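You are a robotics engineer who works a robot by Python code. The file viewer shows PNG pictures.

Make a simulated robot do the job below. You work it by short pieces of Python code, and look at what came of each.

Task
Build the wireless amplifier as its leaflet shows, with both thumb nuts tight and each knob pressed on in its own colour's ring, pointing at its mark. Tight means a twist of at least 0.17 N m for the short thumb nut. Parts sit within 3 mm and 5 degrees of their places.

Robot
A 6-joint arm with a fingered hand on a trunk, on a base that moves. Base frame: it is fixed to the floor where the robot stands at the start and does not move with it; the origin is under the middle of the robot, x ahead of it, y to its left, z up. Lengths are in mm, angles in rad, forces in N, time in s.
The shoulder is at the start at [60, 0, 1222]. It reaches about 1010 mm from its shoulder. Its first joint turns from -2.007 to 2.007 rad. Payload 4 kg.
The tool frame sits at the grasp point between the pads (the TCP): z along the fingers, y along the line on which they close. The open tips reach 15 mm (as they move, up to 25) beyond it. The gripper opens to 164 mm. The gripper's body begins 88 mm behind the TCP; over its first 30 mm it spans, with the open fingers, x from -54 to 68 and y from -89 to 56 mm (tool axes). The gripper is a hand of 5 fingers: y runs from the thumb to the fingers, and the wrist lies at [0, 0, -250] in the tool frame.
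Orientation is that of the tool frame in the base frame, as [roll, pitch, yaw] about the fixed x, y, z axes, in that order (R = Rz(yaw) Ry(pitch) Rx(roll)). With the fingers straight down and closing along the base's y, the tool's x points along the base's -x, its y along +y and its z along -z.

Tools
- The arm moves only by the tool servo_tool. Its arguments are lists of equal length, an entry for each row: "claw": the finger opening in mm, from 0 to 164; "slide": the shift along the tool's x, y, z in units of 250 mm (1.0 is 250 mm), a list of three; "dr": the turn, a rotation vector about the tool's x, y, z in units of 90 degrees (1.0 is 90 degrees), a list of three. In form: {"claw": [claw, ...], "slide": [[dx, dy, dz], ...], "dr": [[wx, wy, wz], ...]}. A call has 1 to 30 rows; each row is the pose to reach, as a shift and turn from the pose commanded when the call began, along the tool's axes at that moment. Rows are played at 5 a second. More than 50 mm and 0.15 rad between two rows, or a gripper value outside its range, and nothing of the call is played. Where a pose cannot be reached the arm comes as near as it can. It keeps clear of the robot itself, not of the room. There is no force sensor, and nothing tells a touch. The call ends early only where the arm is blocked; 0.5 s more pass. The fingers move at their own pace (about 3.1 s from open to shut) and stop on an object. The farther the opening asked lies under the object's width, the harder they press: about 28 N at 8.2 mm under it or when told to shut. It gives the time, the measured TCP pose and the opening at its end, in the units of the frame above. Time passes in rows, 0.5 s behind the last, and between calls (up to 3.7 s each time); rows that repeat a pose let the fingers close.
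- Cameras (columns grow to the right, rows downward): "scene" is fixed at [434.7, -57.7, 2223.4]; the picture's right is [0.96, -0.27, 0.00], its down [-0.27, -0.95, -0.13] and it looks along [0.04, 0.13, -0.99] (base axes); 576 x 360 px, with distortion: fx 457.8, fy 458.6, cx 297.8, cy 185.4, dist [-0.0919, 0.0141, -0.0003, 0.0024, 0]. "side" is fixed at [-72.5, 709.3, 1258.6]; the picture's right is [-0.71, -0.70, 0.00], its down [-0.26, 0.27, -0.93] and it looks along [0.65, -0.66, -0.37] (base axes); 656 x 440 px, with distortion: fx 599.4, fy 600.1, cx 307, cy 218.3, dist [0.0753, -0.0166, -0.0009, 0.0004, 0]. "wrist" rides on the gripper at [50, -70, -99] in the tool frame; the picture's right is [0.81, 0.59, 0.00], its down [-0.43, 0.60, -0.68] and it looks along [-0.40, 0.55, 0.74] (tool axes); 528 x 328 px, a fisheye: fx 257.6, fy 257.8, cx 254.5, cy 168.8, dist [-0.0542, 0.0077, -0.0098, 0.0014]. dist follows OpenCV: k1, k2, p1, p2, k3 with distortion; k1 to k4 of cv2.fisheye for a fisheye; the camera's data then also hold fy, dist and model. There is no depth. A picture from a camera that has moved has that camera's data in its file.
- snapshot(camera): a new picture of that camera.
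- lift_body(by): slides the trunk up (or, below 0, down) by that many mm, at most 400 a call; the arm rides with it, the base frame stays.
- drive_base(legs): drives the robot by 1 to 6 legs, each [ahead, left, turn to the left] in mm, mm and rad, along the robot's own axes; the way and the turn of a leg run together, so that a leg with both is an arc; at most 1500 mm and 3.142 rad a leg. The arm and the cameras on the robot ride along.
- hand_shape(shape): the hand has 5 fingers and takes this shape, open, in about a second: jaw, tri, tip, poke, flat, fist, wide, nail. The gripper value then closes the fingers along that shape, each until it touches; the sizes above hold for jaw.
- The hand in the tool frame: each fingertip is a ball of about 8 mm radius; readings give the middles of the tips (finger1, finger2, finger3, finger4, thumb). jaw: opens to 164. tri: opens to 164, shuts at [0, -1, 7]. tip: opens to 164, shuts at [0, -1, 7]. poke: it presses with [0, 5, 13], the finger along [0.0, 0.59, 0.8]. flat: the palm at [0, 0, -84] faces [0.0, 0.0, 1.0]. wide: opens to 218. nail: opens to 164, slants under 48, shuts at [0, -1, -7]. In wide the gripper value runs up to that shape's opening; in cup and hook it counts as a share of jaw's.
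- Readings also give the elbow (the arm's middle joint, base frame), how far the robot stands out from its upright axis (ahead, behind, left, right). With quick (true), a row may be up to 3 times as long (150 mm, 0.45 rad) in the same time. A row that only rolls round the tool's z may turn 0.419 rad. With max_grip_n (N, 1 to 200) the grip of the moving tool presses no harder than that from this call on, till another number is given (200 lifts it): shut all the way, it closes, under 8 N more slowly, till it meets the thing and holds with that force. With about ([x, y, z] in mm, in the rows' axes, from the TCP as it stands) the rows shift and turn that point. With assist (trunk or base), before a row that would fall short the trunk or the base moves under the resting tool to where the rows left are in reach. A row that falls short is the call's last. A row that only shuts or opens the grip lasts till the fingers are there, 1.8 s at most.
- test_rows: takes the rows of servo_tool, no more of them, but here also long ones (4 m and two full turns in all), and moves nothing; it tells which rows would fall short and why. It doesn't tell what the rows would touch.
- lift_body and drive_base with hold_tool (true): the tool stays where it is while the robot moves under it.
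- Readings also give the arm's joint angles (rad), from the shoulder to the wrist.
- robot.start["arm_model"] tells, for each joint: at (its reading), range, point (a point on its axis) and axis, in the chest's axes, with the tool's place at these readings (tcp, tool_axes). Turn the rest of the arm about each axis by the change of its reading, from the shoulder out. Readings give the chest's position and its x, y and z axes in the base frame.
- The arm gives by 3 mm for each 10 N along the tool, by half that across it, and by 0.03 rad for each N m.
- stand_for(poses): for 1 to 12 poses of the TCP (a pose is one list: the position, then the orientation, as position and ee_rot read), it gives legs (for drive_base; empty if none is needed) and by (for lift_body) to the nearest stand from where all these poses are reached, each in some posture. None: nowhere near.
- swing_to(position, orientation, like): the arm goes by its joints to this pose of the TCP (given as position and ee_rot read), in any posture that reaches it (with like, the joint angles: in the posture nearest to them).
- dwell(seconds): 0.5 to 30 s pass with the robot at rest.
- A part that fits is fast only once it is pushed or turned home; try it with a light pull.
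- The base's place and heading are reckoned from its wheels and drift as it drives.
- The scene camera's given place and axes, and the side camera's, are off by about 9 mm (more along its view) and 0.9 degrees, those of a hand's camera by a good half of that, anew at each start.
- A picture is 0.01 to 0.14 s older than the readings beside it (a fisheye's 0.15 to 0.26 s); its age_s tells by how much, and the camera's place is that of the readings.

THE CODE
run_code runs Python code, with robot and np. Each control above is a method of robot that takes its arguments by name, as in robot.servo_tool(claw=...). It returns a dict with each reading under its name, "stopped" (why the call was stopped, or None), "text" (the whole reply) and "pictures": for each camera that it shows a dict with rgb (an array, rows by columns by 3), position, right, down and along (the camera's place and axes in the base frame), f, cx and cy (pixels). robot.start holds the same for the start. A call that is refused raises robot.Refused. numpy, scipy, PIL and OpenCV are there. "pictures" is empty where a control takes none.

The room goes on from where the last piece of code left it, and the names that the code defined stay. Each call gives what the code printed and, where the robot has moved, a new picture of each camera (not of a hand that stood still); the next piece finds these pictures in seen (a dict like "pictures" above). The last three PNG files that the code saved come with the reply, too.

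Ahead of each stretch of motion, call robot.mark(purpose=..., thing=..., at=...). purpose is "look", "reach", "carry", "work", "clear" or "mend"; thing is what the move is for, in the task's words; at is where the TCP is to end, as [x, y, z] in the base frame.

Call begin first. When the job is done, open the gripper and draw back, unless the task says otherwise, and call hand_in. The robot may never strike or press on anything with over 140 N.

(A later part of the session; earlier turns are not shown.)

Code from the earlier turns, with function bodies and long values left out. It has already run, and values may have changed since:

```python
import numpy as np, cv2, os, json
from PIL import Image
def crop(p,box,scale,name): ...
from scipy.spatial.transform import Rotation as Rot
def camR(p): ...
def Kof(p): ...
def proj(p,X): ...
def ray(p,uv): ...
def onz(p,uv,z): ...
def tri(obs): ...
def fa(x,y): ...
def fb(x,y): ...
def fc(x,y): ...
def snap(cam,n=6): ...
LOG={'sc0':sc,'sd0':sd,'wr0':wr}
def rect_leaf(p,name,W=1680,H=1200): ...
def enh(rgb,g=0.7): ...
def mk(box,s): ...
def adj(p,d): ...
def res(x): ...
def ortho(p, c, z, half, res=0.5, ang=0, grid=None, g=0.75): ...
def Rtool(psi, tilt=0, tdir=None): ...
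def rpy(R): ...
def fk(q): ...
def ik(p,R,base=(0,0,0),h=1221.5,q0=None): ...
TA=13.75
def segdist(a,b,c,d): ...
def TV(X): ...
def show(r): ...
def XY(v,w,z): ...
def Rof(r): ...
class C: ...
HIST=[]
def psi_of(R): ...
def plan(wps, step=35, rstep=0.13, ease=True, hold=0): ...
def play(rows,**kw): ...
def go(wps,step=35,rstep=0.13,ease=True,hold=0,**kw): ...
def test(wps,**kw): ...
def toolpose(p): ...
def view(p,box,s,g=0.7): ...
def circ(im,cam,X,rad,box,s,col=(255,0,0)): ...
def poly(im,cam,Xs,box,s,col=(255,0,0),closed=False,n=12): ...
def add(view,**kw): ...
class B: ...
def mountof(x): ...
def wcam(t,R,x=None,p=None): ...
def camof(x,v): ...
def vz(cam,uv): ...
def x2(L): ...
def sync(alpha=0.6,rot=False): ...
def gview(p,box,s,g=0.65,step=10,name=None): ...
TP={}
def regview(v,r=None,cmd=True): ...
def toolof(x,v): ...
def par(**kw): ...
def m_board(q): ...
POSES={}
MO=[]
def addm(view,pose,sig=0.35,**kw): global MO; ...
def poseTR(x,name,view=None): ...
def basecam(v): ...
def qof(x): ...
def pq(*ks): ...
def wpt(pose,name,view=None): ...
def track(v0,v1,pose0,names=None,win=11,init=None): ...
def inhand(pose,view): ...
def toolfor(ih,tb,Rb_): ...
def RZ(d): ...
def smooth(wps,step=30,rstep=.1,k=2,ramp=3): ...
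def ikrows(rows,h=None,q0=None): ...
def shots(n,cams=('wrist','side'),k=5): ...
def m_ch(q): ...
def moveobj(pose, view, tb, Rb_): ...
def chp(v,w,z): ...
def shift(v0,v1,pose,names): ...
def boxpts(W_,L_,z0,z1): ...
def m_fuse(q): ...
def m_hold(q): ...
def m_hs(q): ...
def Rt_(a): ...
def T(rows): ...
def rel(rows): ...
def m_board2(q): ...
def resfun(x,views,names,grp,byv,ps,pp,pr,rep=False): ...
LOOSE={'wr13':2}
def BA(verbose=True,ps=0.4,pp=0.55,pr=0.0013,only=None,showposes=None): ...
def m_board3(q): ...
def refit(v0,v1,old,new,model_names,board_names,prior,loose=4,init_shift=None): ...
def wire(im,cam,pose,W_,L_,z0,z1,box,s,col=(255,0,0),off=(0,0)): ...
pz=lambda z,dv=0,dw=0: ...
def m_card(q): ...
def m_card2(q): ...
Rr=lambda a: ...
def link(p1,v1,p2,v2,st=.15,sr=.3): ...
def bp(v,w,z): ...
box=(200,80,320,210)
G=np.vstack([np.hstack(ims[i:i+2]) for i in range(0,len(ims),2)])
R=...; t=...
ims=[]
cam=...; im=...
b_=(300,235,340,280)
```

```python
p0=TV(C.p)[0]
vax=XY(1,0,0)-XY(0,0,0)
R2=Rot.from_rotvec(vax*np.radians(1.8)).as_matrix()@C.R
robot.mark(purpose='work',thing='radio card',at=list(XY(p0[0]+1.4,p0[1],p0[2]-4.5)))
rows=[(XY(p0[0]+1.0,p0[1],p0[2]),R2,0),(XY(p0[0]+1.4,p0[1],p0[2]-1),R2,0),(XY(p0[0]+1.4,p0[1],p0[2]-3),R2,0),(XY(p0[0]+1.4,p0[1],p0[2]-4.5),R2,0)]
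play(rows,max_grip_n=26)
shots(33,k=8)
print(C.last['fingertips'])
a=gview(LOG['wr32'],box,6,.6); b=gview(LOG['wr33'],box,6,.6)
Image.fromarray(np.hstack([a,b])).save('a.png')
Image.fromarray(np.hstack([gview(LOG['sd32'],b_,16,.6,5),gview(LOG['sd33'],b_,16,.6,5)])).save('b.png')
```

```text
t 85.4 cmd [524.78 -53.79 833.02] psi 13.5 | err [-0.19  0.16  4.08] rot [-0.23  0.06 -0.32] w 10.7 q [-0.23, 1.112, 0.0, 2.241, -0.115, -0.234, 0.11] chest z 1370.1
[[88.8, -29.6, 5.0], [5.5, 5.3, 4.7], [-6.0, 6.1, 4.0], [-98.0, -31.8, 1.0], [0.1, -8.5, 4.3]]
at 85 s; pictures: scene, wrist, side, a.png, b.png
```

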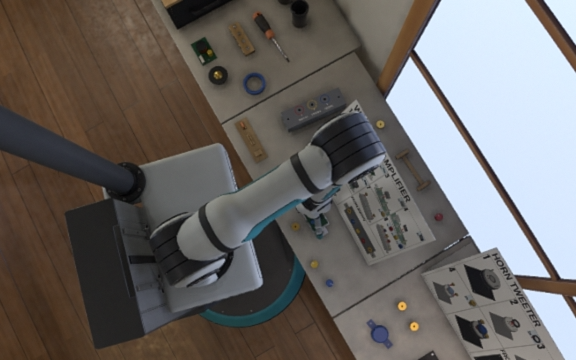

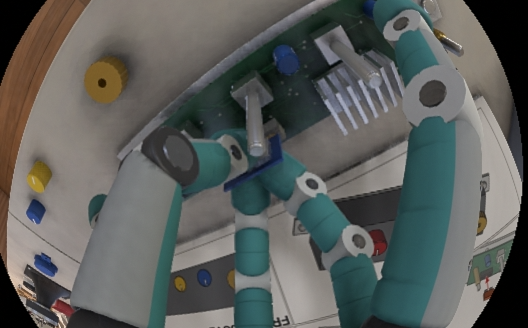

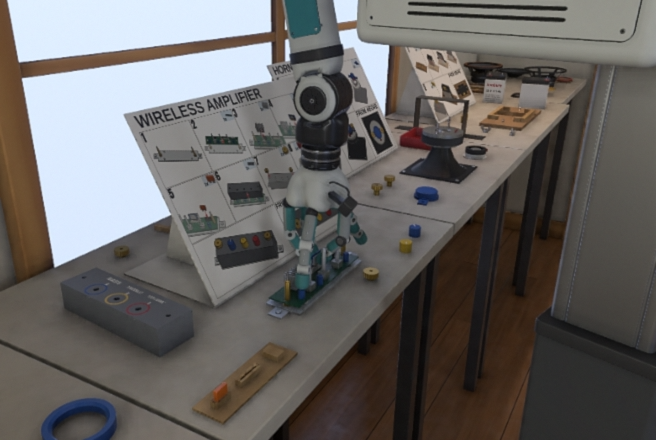

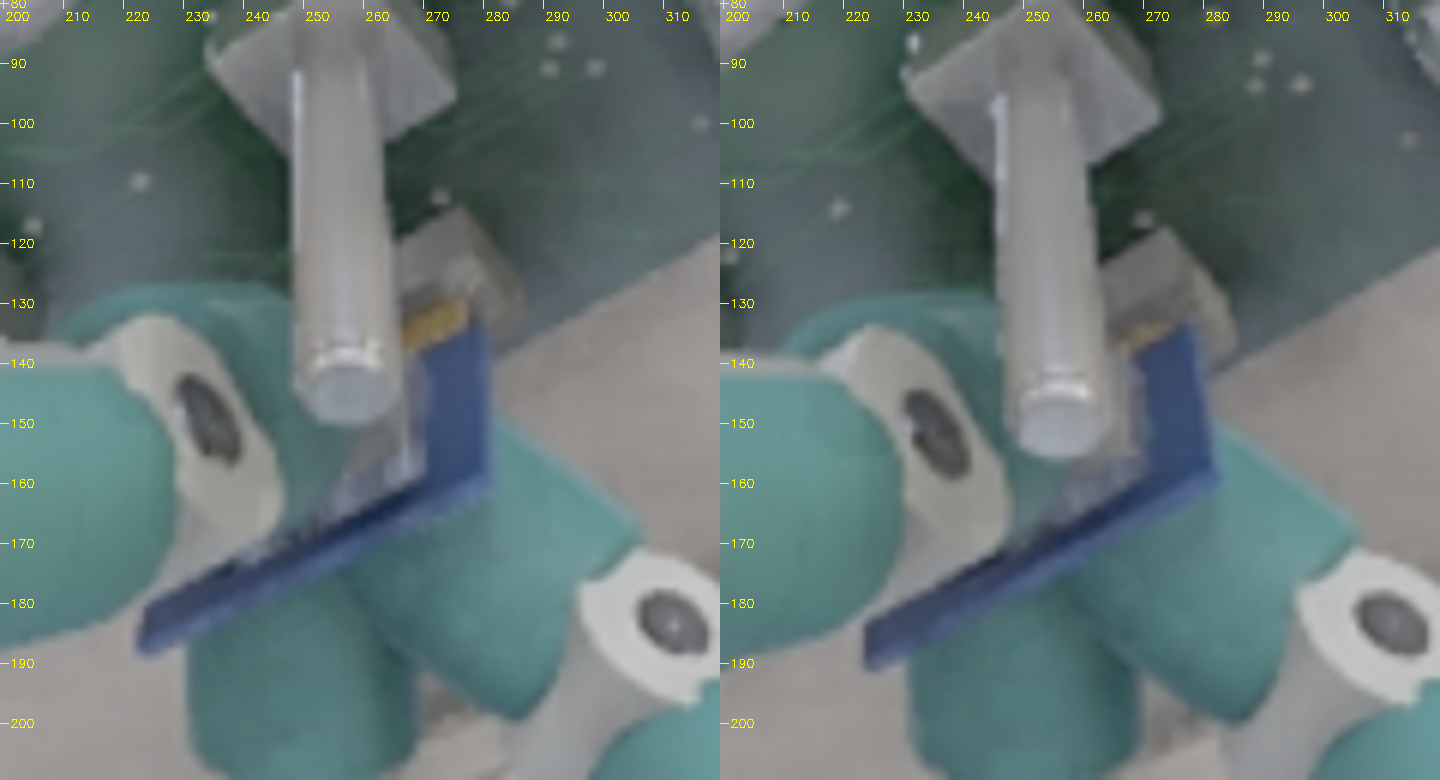

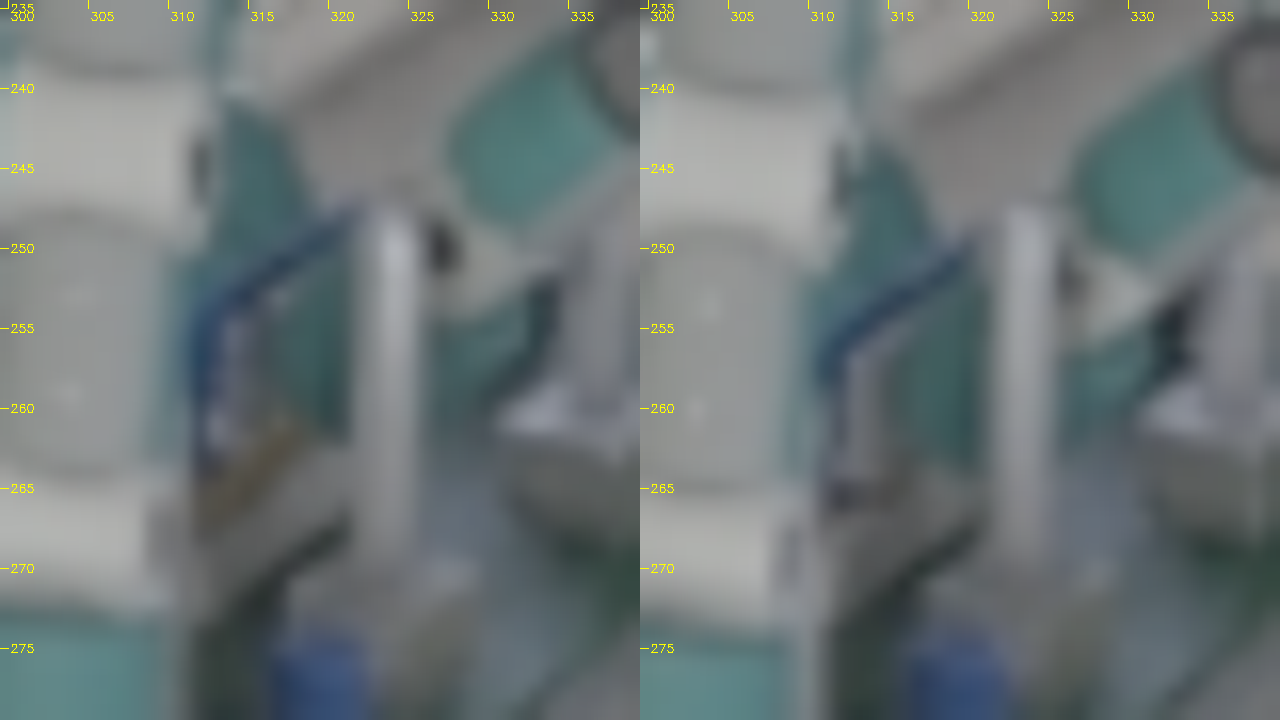

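```python
def predtrack(v0,v1,pose,win=11):
    cam=wcam(*TP[v1]); ms=[m for m in MO if m[0]==v0 and m[1]==pose]
    init={m[2]:proj(cam,wpt(pose,m[2]))[0] for m in ms}
    return track(v0,v1,pose,init=init,win=win)
o=predtrack('wr32','wr33','bs2'); addm('wr33','bs2',0.5,**o)
o=track('wr32','wr33','cd4'); print(o)
POSES['cd5']=dict(model='card',prior=[524,-54,838,0,0,180],sig=[10,10,10,8,8,8])
addm('wr33','cd5',0.5,**o)
LOOSE['wr33']=3
BA(verbose=['wr33'],showposes=['cd4','cd5','bs2'])
print('tab',TV(wpt('cd5',(0,0,-27.76))),'body bottom',TV(wpt('cd5',(0,0,-21.37))),'sock',TV(bp(14.07,-20.2,7.82)))
t,R=toolof(B.x,'wr33'); print(TV(t))
ims=[]
for v in ['wr31','wr32','wr33']:
    cam=B.cam[v]; X=bp(14.07,-5,7.82)
    im=ortho(dict(cam,rgb=LOG[v]['rgb']),X,X[2],(12,12),0.05,TA,None,.55)
    for k in range(-10,11,2):
        y=240+int(k/.05); cv2.line(im,(0,y),(12,y),(255,255,0),1); cv2.putText(im,str(-k),(14,y+4),0,.4,(255,255,0),1)
    cv2.line(im,(40,240),(480,240),(255,0,0),1)
    ims.append(im)
Image.fromarray(np.hstack(ims)).save('b.png')
im=gview(LOG['wr33'],box,8,.6); cam=B.cam['wr33']
wire(im,cam,'cd5',.86,17.1,0,-21.37,box,8); wire(im,cam,'bs2',4.8,19.15,0,7.82,box,8,(0,255,255),off=(14.07,-20.2))
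Image.fromarray(im).save('a.png')
```

```text
lost soR 0.71
lost bBR 0.63
{'tFL': array([224.82, 192.82]), 'tBL': array([223.26, 190.83]), 'siR': array([270.8 , 158.18]), 'tFR': array([283.13, 160.41])}
wr33 bs2 rms 0.36 {'p2FR': [0.1, 0.9], 'p1BL': [0.5, 1.4]} d [-0.81 -0.28 -0.3 ] [ 0.04  0.02 -0.01]
wr33 cd5 rms 0.22 {} d [-0.81 -0.28 -0.3 ] [ 0.04  0.02 -0.01]
mount [-0.52  1.91 10.5 ] [-0.17  0.37  0.12] +- [0.26 0.27 0.99] [0.06 0.06 0.09]
bs2 [510.02 -34.12 809.09  -0.02   0.04  -0.13] +- [0.33 0.36 0.99 0.08 0.08 0.13]
cd4 [522.52 -54.99 840.72  -1.13   5.46 179.42] +- [0.75 0.6  1.35 0.9  1.26 0.77]
cd5 [522.92 -53.78 838.4   -0.64  -0.44 180.41] +- [2.81 1.73 3.62 4.23 5.81 3.42]
tab [[522.7  -53.47 810.64]] body bottom [[522.75 -53.54 817.03]] sock [[524.05 -54.35 816.91]]
[[524.03 -53.36 835.75]]
at 85 s; pictures: b.png, a.png
```

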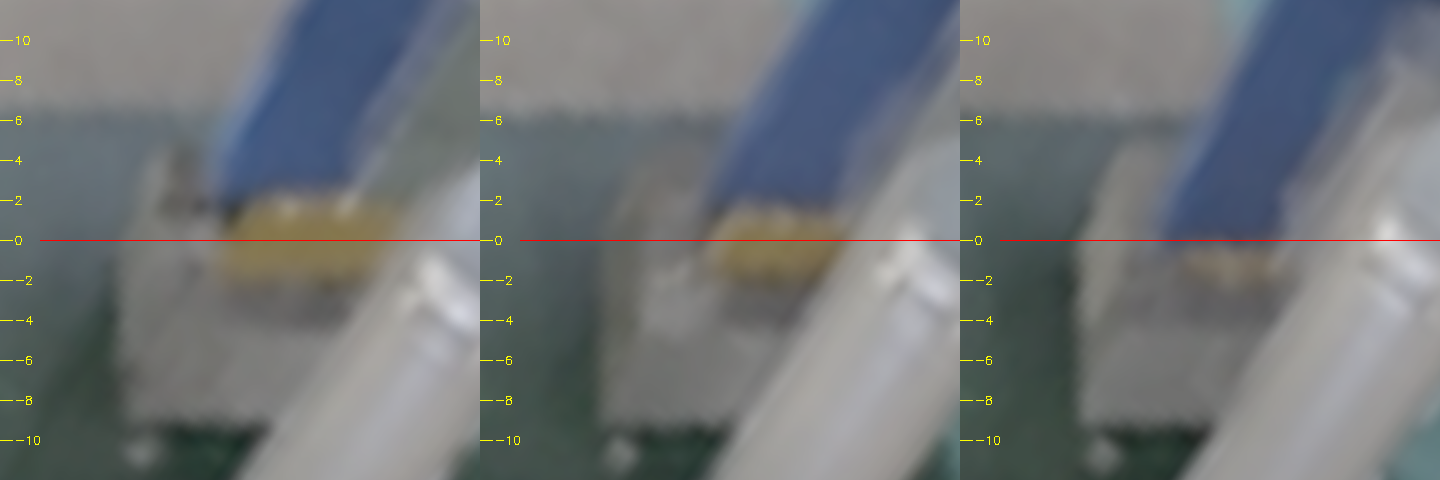

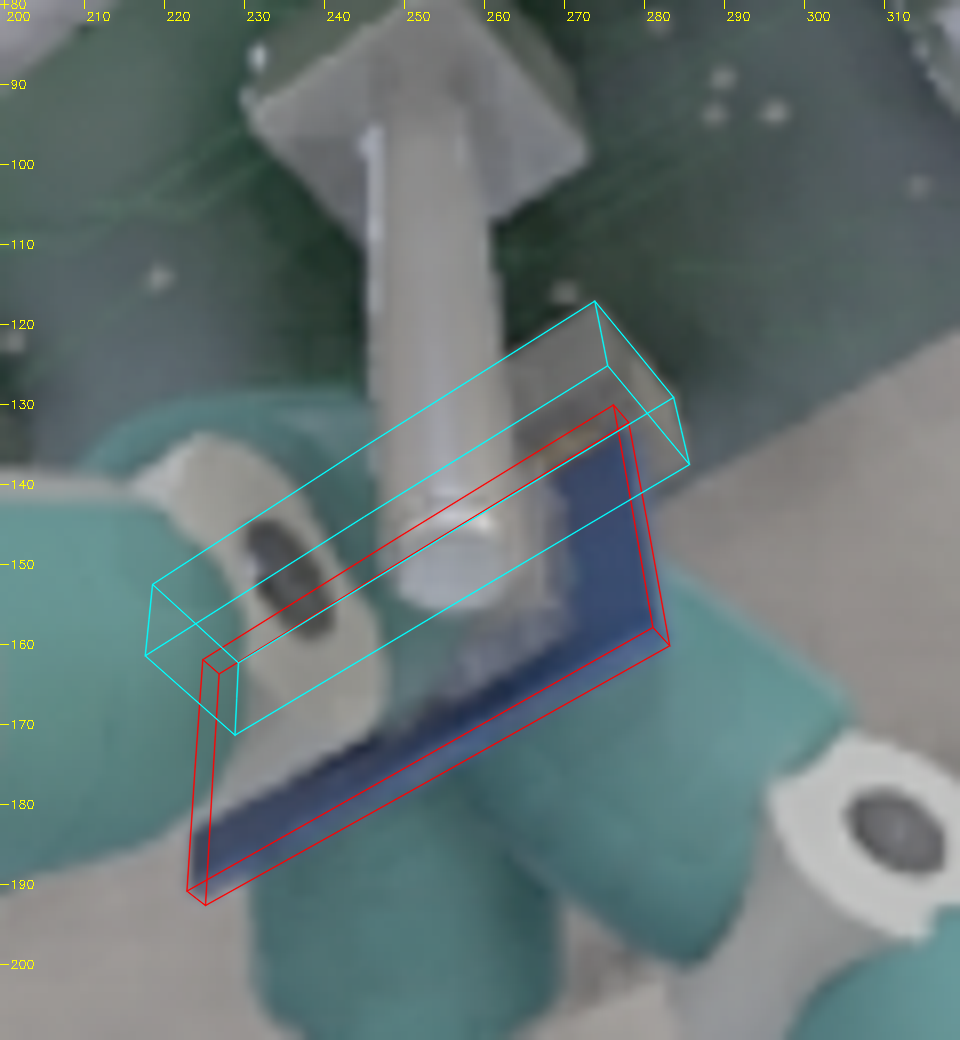

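```python
p0=TV(C.p)[0]
robot.mark(purpose='work',thing='radio card',at=list(XY(p0[0],p0[1]-.3,p0[2]-5.5)))
rows=[(XY(p0[0],p0[1]-.3,p0[2]-d),C.R,0) for d in (2,4,5.5)]
play(rows)
shots(34,k=8)
print(C.last['fingertips'])
o=predtrack('wr33','wr34','bs2'); addm('wr34','bs2',0.5,**o); LOOSE['wr34']=3
BA(verbose=['wr34'],showposes=['bs2'])
t,R=toolof(B.x,'wr34'); print(TV(t))
def sockview(vs,X,half=(12,12),res=.05):
    ims=[]
    for v in vs:
        cam=B.cam[v]
        im=ortho(dict(cam,rgb=LOG[v]['rgb']),X,X[2],half,res,TA,None,.55); c=im.shape[0]//2
        for k in range(-10,11,2):
            y=c+int(k/res); cv2.line(im,(0,y),(12,y),(255,255,0),1); cv2.putText(im,str(-k),(14,y+4),0,.4,(255,255,0),1)
        cv2.line(im,(40,c),(im.shape[1],c),(255,0,0),1); ims.append(im)
    return np.hstack(ims)
Image.fromarray(sockview(['wr32','wr33','wr34'],bp(14.07,-5,7.82))).save('a.png')
Image.fromarray(np.hstack([gview(LOG['sd33'],b_,16,.6,5),gview(LOG['sd34'],b_,16,.6,5)])).save('b.png')
Image.fromarray(np.hstack([gview(LOG['wr33'],box,6,.6),gview(LOG['wr34'],box,6,.6)])).save('c.png')
```

```text
t 86.1 cmd [524.78 -54.09 827.52] psi 13.5 | err [-1.11  0.07  8.78] rot [ 0.    0.11 -0.09] w 11.0 q [-0.229, 1.117, 0.0, 2.236, -0.124, -0.234, 0.113] chest z 1370.2
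[[89.1, -28.8, 3.7], [5.5, 5.3, 4.7], [-6.0, 6.1, 4.0], [-98.0, -31.8, 1.0], [0.1, -8.5, 4.3]]
wr34 bs2 rms 0.39 {'p2FR': [-0.1, 1.0], 'p1BL': [0.5, 1.5]} d [-0.38  0.19  0.71] [-0.01 -0.02 -0.06]
mount [-0.51  1.91 10.49] [-0.16  0.37  0.12] +- [0.26 0.27 0.99] [0.06 0.06 0.09]
bs2 [510.02 -34.13 809.08  -0.02   0.04  -0.13] +- [0.32 0.36 0.99 0.08 0.08 0.13]
[[524.15 -53.68 833.98]]
at 86 s; pictures: scene, wrist, side, a.png, b.png, c.png
```

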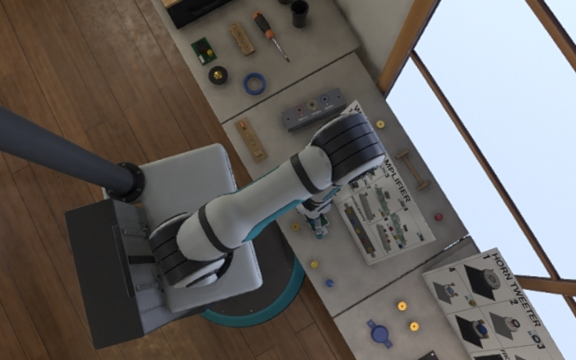

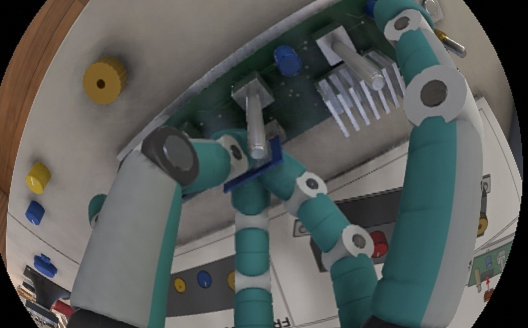

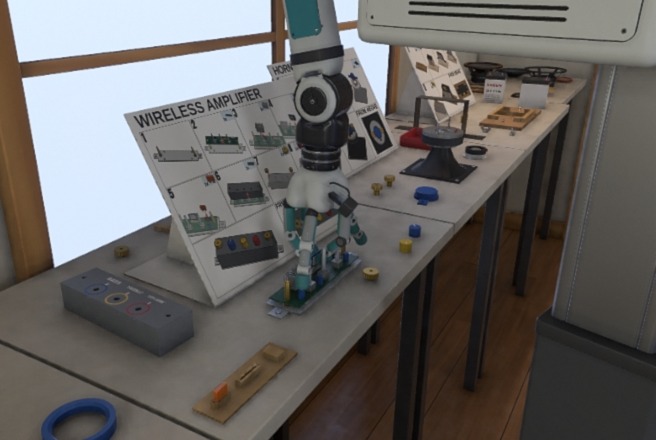

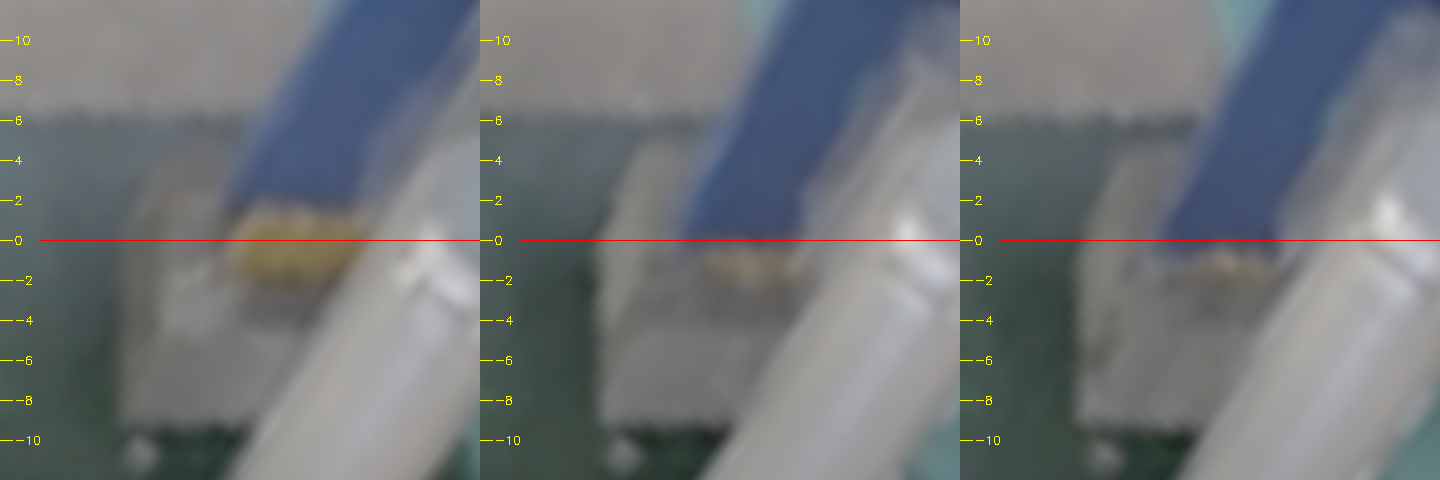

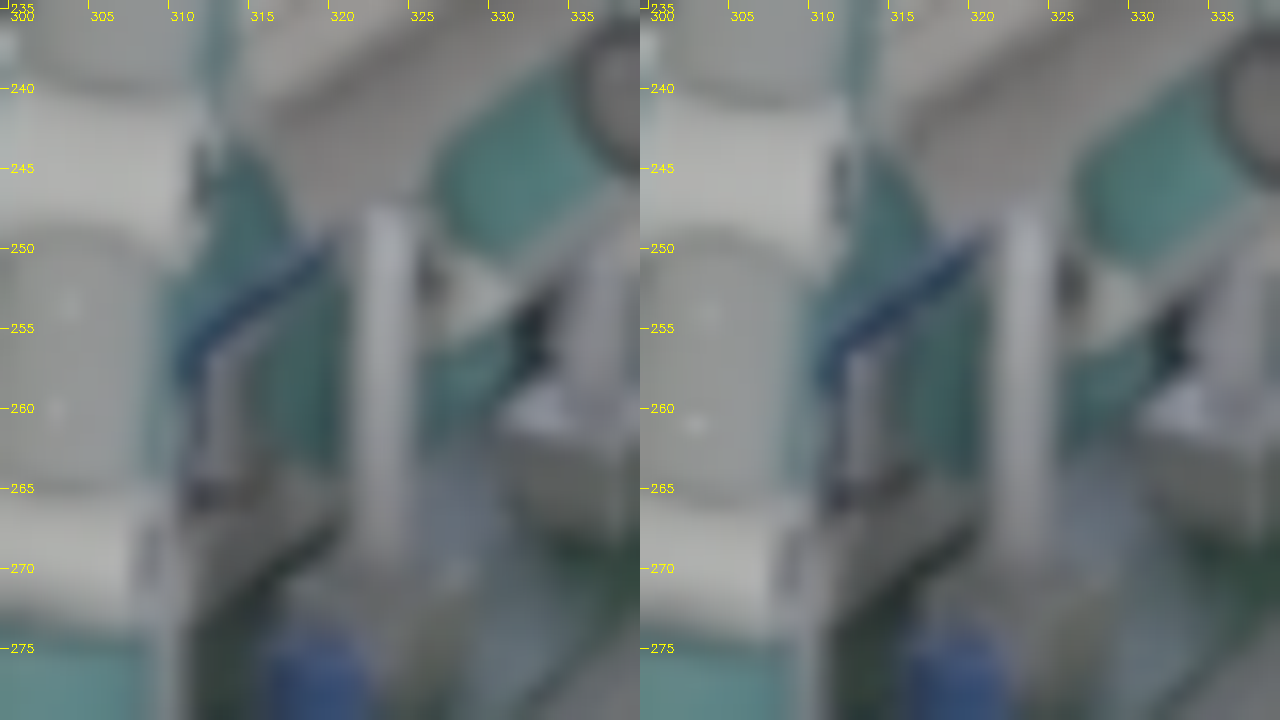

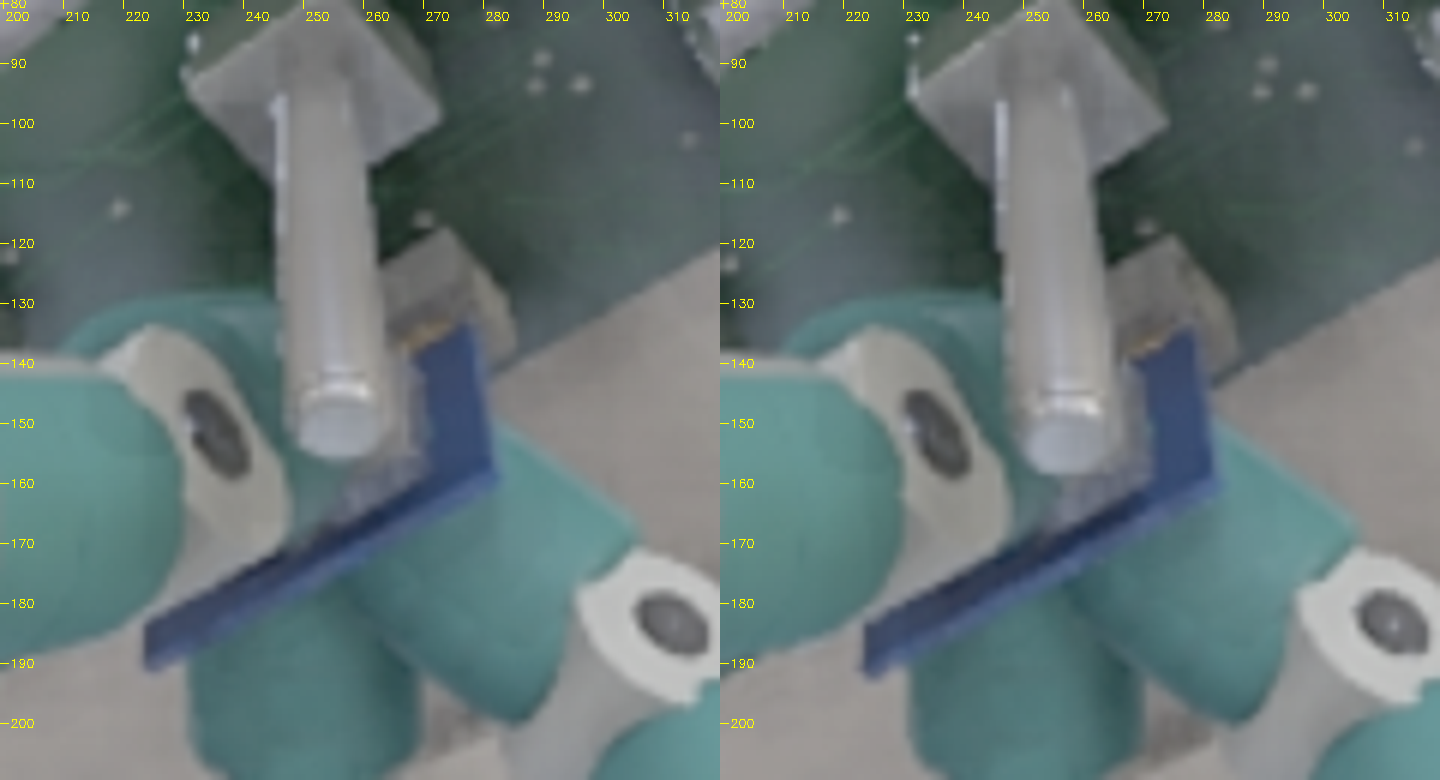

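```python
p0=TV(C.p)[0]
robot.mark(purpose='work',thing='radio card',at=list(XY(p0[0]-.4,p0[1],837.3)))
rows=[(XY(p0[0]-.4,p0[1],z),C.R,0) for z in (831,834.5,837.3)]
play(rows)
shots(35,k=8)
print(C.last['fingertips'])
Image.fromarray(np.hstack([gview(LOG['wr34'],box,6,.6),gview(LOG['wr35'],box,6,.6)])).save('c.png')
b3=(260,230,380,330)
Image.fromarray(np.hstack([gview(LOG['sd34'],b3,6,.7),gview(LOG['sd35'],b3,6,.7)])).save('b.png')
shift('wr34','wr35','bs2',None)
```

```text
t 87.1 cmd [524.38 -54.09 837.3 ] psi 13.5 | err [ 1.21 -0.09 -0.2 ] rot [-0.17  0.11 -0.26] w 10.1 q [-0.227, 1.108, 0.0, 2.243, -0.119, -0.234, 0.11] chest z 1369.3
[[89.1, -28.8, 3.7], [4.8, 5.8, 5.1], [-6.0, 6.1, 4.0], [-98.0, -31.8, 1.0], [0.1, -8.5, 4.3]]
{'k0FL': [-0.2, -2.3], 'p2FR': [-0.2, -2.4], 'p2BL': [-0.7, -2.4], 'sh2': [-0.4, -4.6], 'vk': [0.1, -2.6], 'vd': [-0.7, -2.3], 've': [-0.6, -2.2], 'vf': [-0.7, -2.3], 'vg': [-0.5, -2.3], 'vh': [-1.0, -2.1], 'vi': [-0.9, -2.2], 'p1FL': [-1.3, -1.9], 'p1FR': [-1.3, -2.0], 'p1BR': [-1.3, -2.1], 'p1BL': [-1.7, -2.5]}
at 87 s; pictures: scene, wrist, side, c.png, b.png
```

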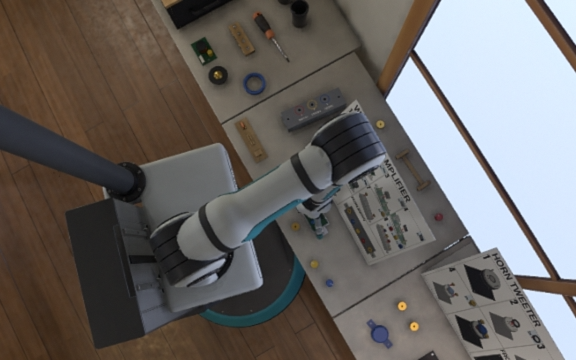

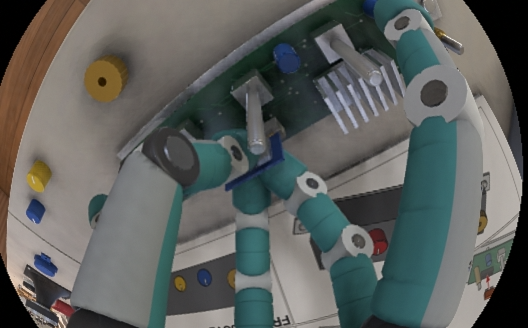

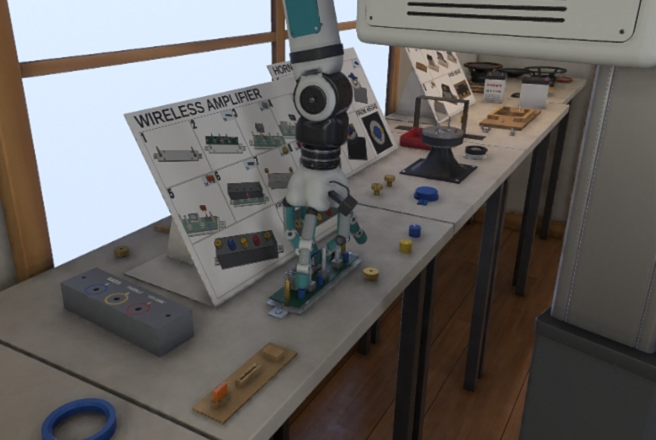

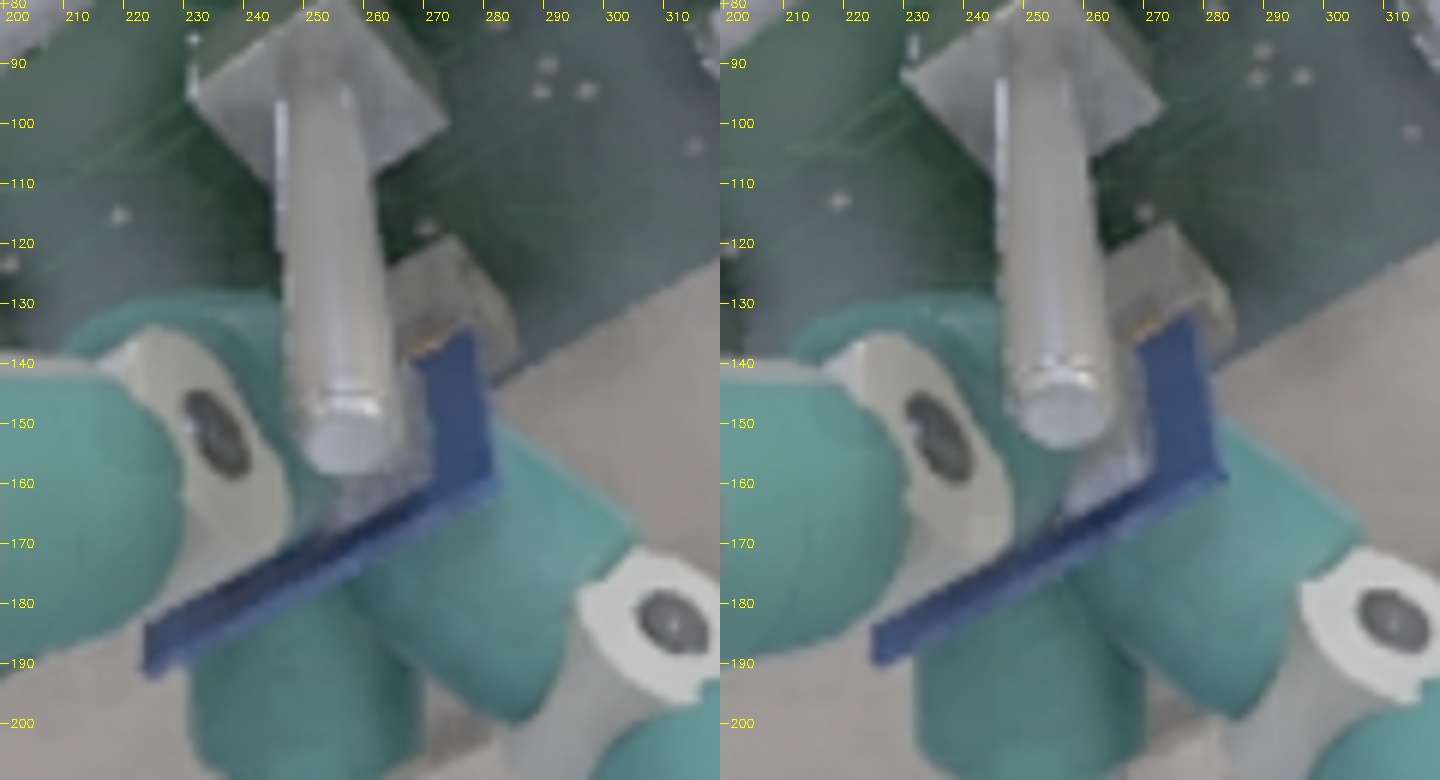

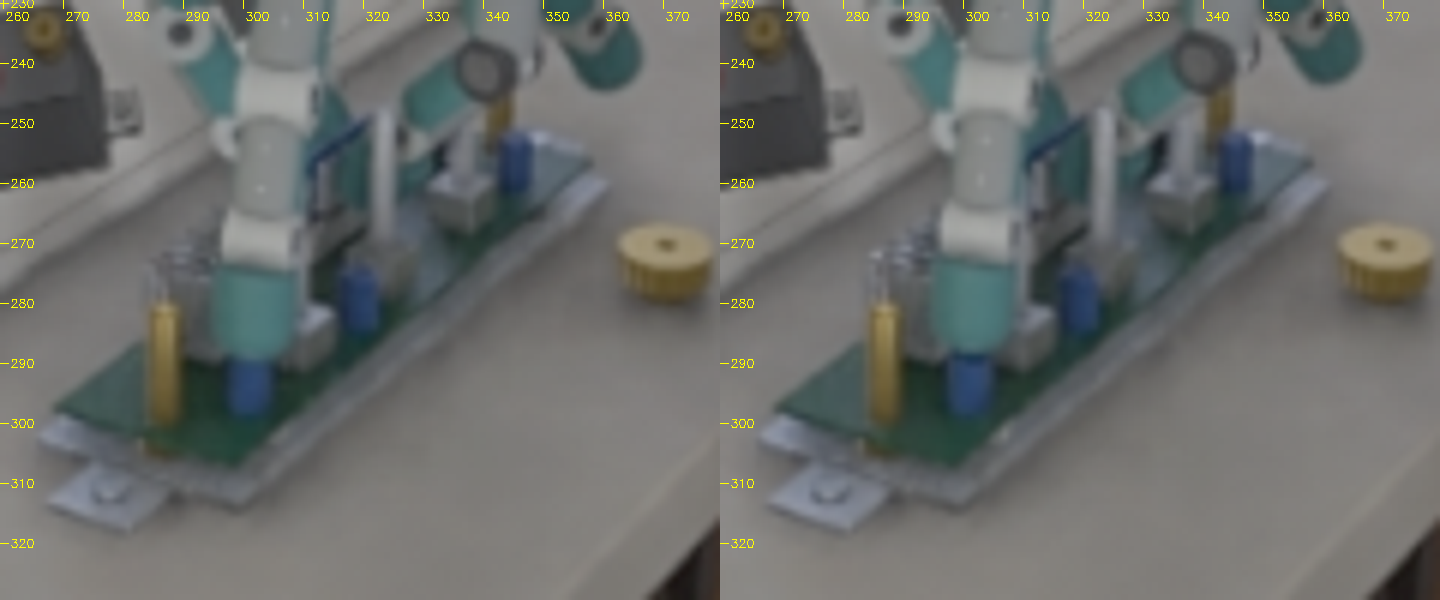

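```python
p0=TV(C.p)[0]
robot.mark(purpose='work',thing='radio card',at=list(XY(p0[0],p0[1],839.5)))
play([(XY(p0[0],p0[1],839.5),C.R,0)])
shots(36,k=8)
Image.fromarray(np.hstack([gview(LOG['wr35'],box,6,.6),gview(LOG['wr36'],box,6,.6)])).save('c.png')
Image.fromarray(np.hstack([gview(LOG['sd35'],b3,6,.7),gview(LOG['sd36'],b3,6,.7)])).save('b.png')
shift('wr34','wr36','bs2',None)
```

```text
t 87.7 cmd [524.38 -54.09 839.5 ] psi 13.5 | err [ 0.73 -0.8   0.2 ] rot [-0.17  0.11 -0.26] w 10.0 q [-0.227, 1.103, 0.0, 2.246, -0.119, -0.232, 0.11] chest z 1369.4
{'k0FL': [-0.5, -2.9], 'p2FR': [-0.7, -3.3], 'p2BL': [-1.4, -3.4], 'sh2': [-2.1, -7.2], 'vk': [-0.2, -3.0], 'vd': [-1.3, -2.7], 've': [-1.2, -2.6], 'vf': [-1.2, -2.7], 'vg': [-1.1, -2.9], 'vh': [-1.6, -2.5], 'vi': [-1.7, -2.8], 'p1FL': [-2.6, -2.6], 'p1FR': [-2.3, -2.9], 'p1BR': [-2.0, -2.9], 'p1BL': [-2.8, -3.6]}
at 88 s; pictures: scene, wrist, side, c.png, b.png
```

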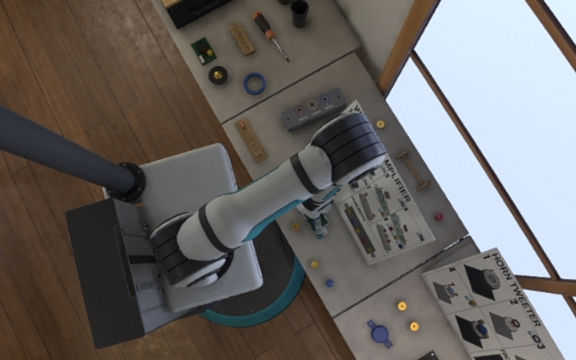

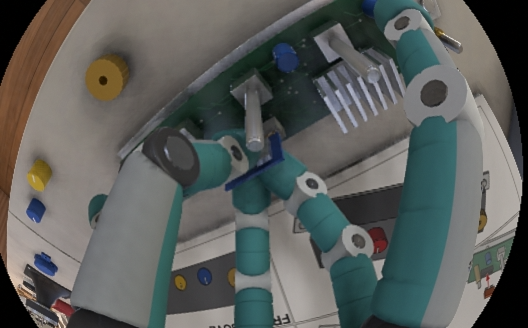

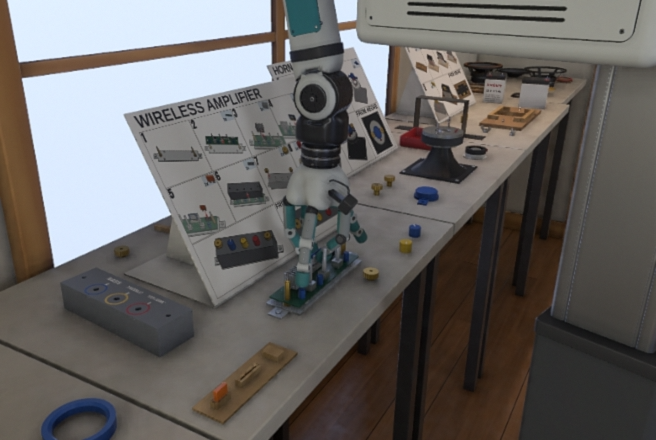

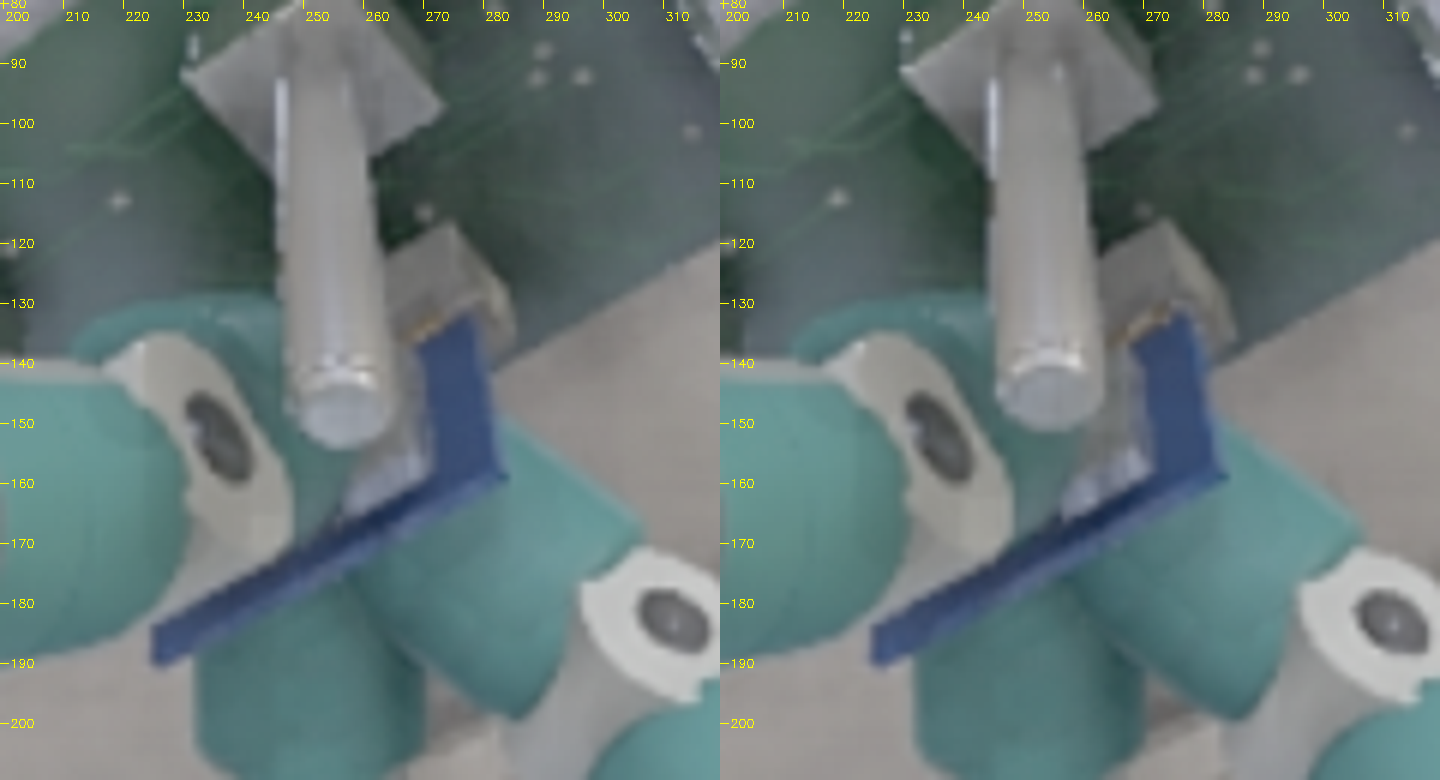

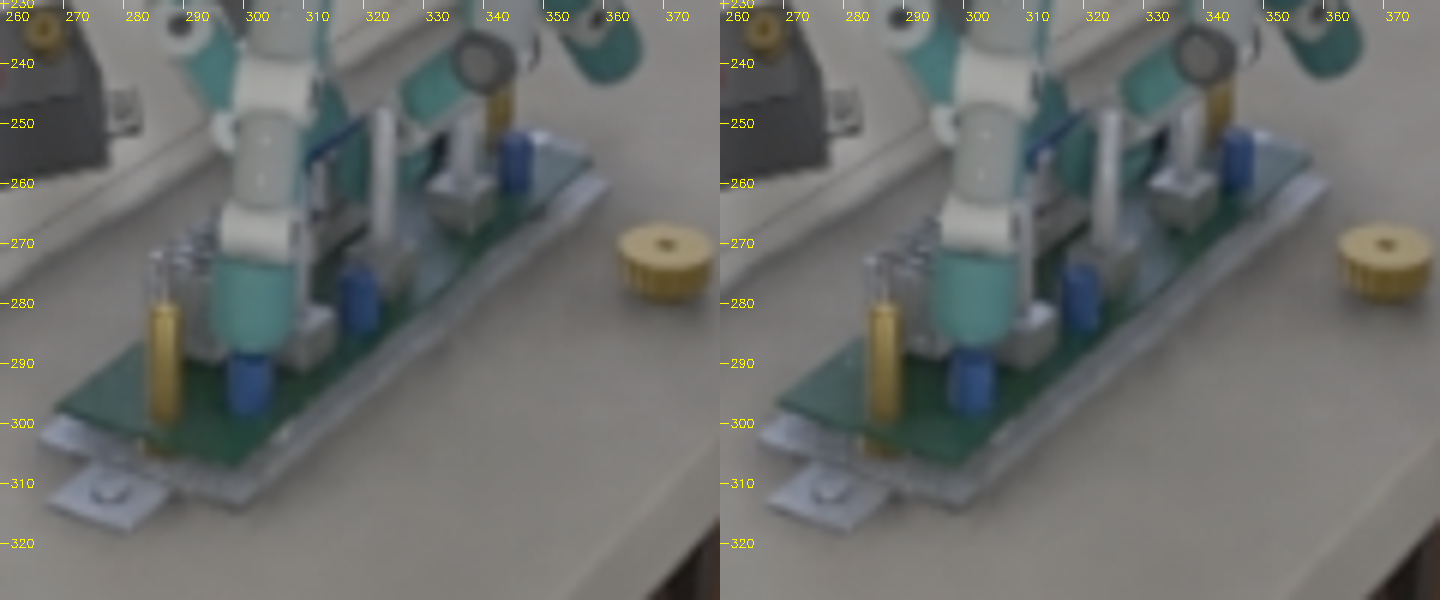

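```python
for h in HIST:
    r=h[3]; f=np.array(r['fingertips'])
    print(r['t'],r['shape'],TV(h[0])[0].round(),'cmd',round(h[2],1),'w',r['width'],'r',np.hypot(f[:,0],f[:,1]).round(1),'z',f[:,2])
Image.fromarray(gview(LOG['wr36'],(0,0,528,328),3,.6,20)).save('a.png')
```

```text
8.2 jaw [ 835. -124. 1120.] cmd 40.0 w 39.8 r [21.8 20.5 20.9 21.8 22.4] z [2.8 3.1 2.4 3.  3.3]
9.8 jaw [ 812. -124. 1120.] cmd 40.0 w 40.9 r [26.8 27.6 27.4 27.8 28.1] z [6.  6.1 6.3 6.2 6.3]
14.4 tri [ 844. -124.  905.] cmd 34.0 w 33.4 r [119.2  24.   24.5 119.3  24.8] z [-10.7   6.7   6.3 -11.1   7.4]
17.5 tri [ 845. -125.  845.] cmd 0.0 w 0.3 r [110.7   9.1   6.9 110.5   6.7] z [-4.   6.6  7.3 -3.   5.2]
18.8 tri [ 845. -125.  875.] cmd 0.0 w 0.2 r [93.6  9.3  6.9 94.8  6.6] z [5.6 7.7 6.2 5.4 5.2]
27.0 tri [501. -35. 917.] cmd 0.0 w 0.0 r [93.6  9.8  7.7 93.2  6.9] z [5.6 7.  6.6 3.8 5.8]
29.1 tri [496. -38. 896.] cmd 0.0 w 0.1 r [93.6  9.4  7.7 93.2  6.9] z [5.6 6.4 6.6 3.8 5.8]
30.6 tri [496. -38. 881.] cmd 0.0 w 0.6 r [93.6  9.4  7.7 93.2  6.9] z [5.6 6.4 6.6 3.8 5.8]
32.1 tri [497. -38. 867.] cmd 0.0 w 0.3 r [93.6  9.4  7.7 93.2  6.9] z [5.6 6.4 6.6 3.8 5.8]
34.0 tri [497. -38. 841.] cmd 0.0 w 0.6 r [93.6  9.4  7.7 93.2  5.5] z [5.6 6.4 6.6 3.8 4.9]
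34.9 tri [497. -38. 839.] cmd 0.0 w 0.1 r [93.6  9.4  7.7 93.2  5.7] z [5.6 6.4 6.6 3.8 6.3]
36.5 tri [497. -37. 843.] cmd 26.0 w 26.0 r [117.4  21.3  21.5 118.6  20.8] z [-9.9  6.6  6.  -9.8  7. ]
37.9 tri [494. -30. 897.] cmd 32.0 w 31.0 r [116.3  23.4  23.7 118.3  24. ] z [ -7.7   6.6   6.3 -11.2   6.9]
39.9 tri [458. 169. 880.] cmd 40.0 w 39.6 r [116.3  28.1  27.  118.3  27.5] z [ -7.7   6.3   6.  -11.2   7. ]
42.9 tri [458. 170. 834.] cmd 0.0 w 20.9 r [106.1  15.8  17.9 105.4  16.8] z [-0.6  6.1  5.4  0.8  6.4]
48.6 tri [526.   7. 879.] cmd 0.0 w 20.2 r [105.4  16.   17.6  93.5  18.3] z [0.1 6.3 6.  5.  7.6]
50.8 tri [520.  11. 842.] cmd 0.0 w 19.7 r [105.4  16.9  17.6  93.5  18.3] z [0.1 6.8 6.  5.  7.6]
52.7 tri [521.  10. 834.] cmd 0.0 w 20.6 r [105.4  16.8  17.6  93.5  18.3] z [0.1 5.7 6.  5.  7.6]
54.0 tri [521.  11. 829.] cmd 0.0 w 21.5 r [105.4  14.2  14.8  93.5  18.9] z [0.1 4.7 4.2 5.  7. ]
55.7 tri [521.  11. 836.] cmd 31.0 w 32.1 r [105.4  20.   20.7  93.5  23.6] z [0.1 5.6 4.  5.  5.8]
58.5 tri [522.  11. 858.] cmd 4.0 w 3.7 r [117.6  11.5  10.7 118.9   9. ] z [ -8.7   7.2   7.3 -11.    7. ]
60.4 tri [522.  11. 840.] cmd 4.0 w 5.2 r [117.6   9.    9.6 118.9  10. ] z [-10.3   6.2   6.1 -11.2   5.9]
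61.5 tri [522.  11. 836.] cmd 4.0 w 3.8 r [117.6   9.7   8.4 118.9  10. ] z [-10.3   6.    5.7 -11.2   5.9]
64.2 tri [521.  11. 838.] cmd 36.0 w 35.7 r [117.6  25.5  26.3 118.9  25.8] z [-10.3   6.3   6.5 -11.2   6.4]
65.9 tri [521.  11. 837.] cmd 0.0 w 29.7 r [100.4  20.4  19.4 101.1  19. ] z [1.8 5.  6.4 1.7 4.3]
66.8 tri [521.  11. 840.] cmd 0.0 w 28.9 r [ 97.5  20.4  20.  104.1  19. ] z [3.9 5.6 4.7 0.1 4.3]
68.9 tri [521.  11. 837.] cmd 35.0 w 34.7 r [115.3  24.6  23.9 112.3  25.4] z [-8.1  6.3  6.3 -5.7  6.1]
71.6 tri [458. 222. 872.] cmd 24.0 w 24.9 r [119.5  20.2  20.  116.8  20. ] z [-11.3   6.4   5.6  -9.2   6. ]
74.8 tri [459. 222. 830.] cmd 0.0 w 11.1 r [107.6   9.5   8.7 107.3   9.3] z [-1.9  5.4  5.  -0.2  3.9]
76.4 tri [459. 222. 862.] cmd 0.0 w 11.1 r [ 93.6   9.5   8.7 103.    9.3] z [5.  5.4 5.  1.  3.9]
81.7 tri [524. -54. 866.] cmd 0.0 w 11.1 r [ 93.6   9.5   8.7 103.    9.3] z [5.  5.4 5.  1.  3.9]
83.2 tri [523. -53. 845.] cmd 0.0 w 10.2 r [ 93.6   8.2   8.4 103.    9.6] z [5.  5.1 4.5 1.  3.8]
84.3 tri [523. -54. 838.] cmd 0 w 10.2 r [ 93.6   7.4   8.4 103.    9.6] z [5.  4.7 4.5 1.  3.8]
85.4 tri [525. -54. 833.] cmd 0 w 10.7 r [ 93.6   7.6   8.6 103.    8.5] z [5.  4.7 4.  1.  4.3]
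86.1 tri [525. -54. 828.] cmd 0 w 11.0 r [ 93.6   7.6   8.6 103.    8.5] z [3.7 4.7 4.  1.  4.3]
87.1 tri [524. -54. 837.] cmd 0 w 10.1 r [ 93.6   7.5   8.6 103.    8.5] z [3.7 5.1 4.  1.  4.3]
87.7 tri [524. -54. 840.] cmd 0 w 10.0 r [ 93.6   7.5   8.6 103.    8.5] z [3.7 5.1 4.  1.  4.3]
at 88 s; pictures: a.png
```

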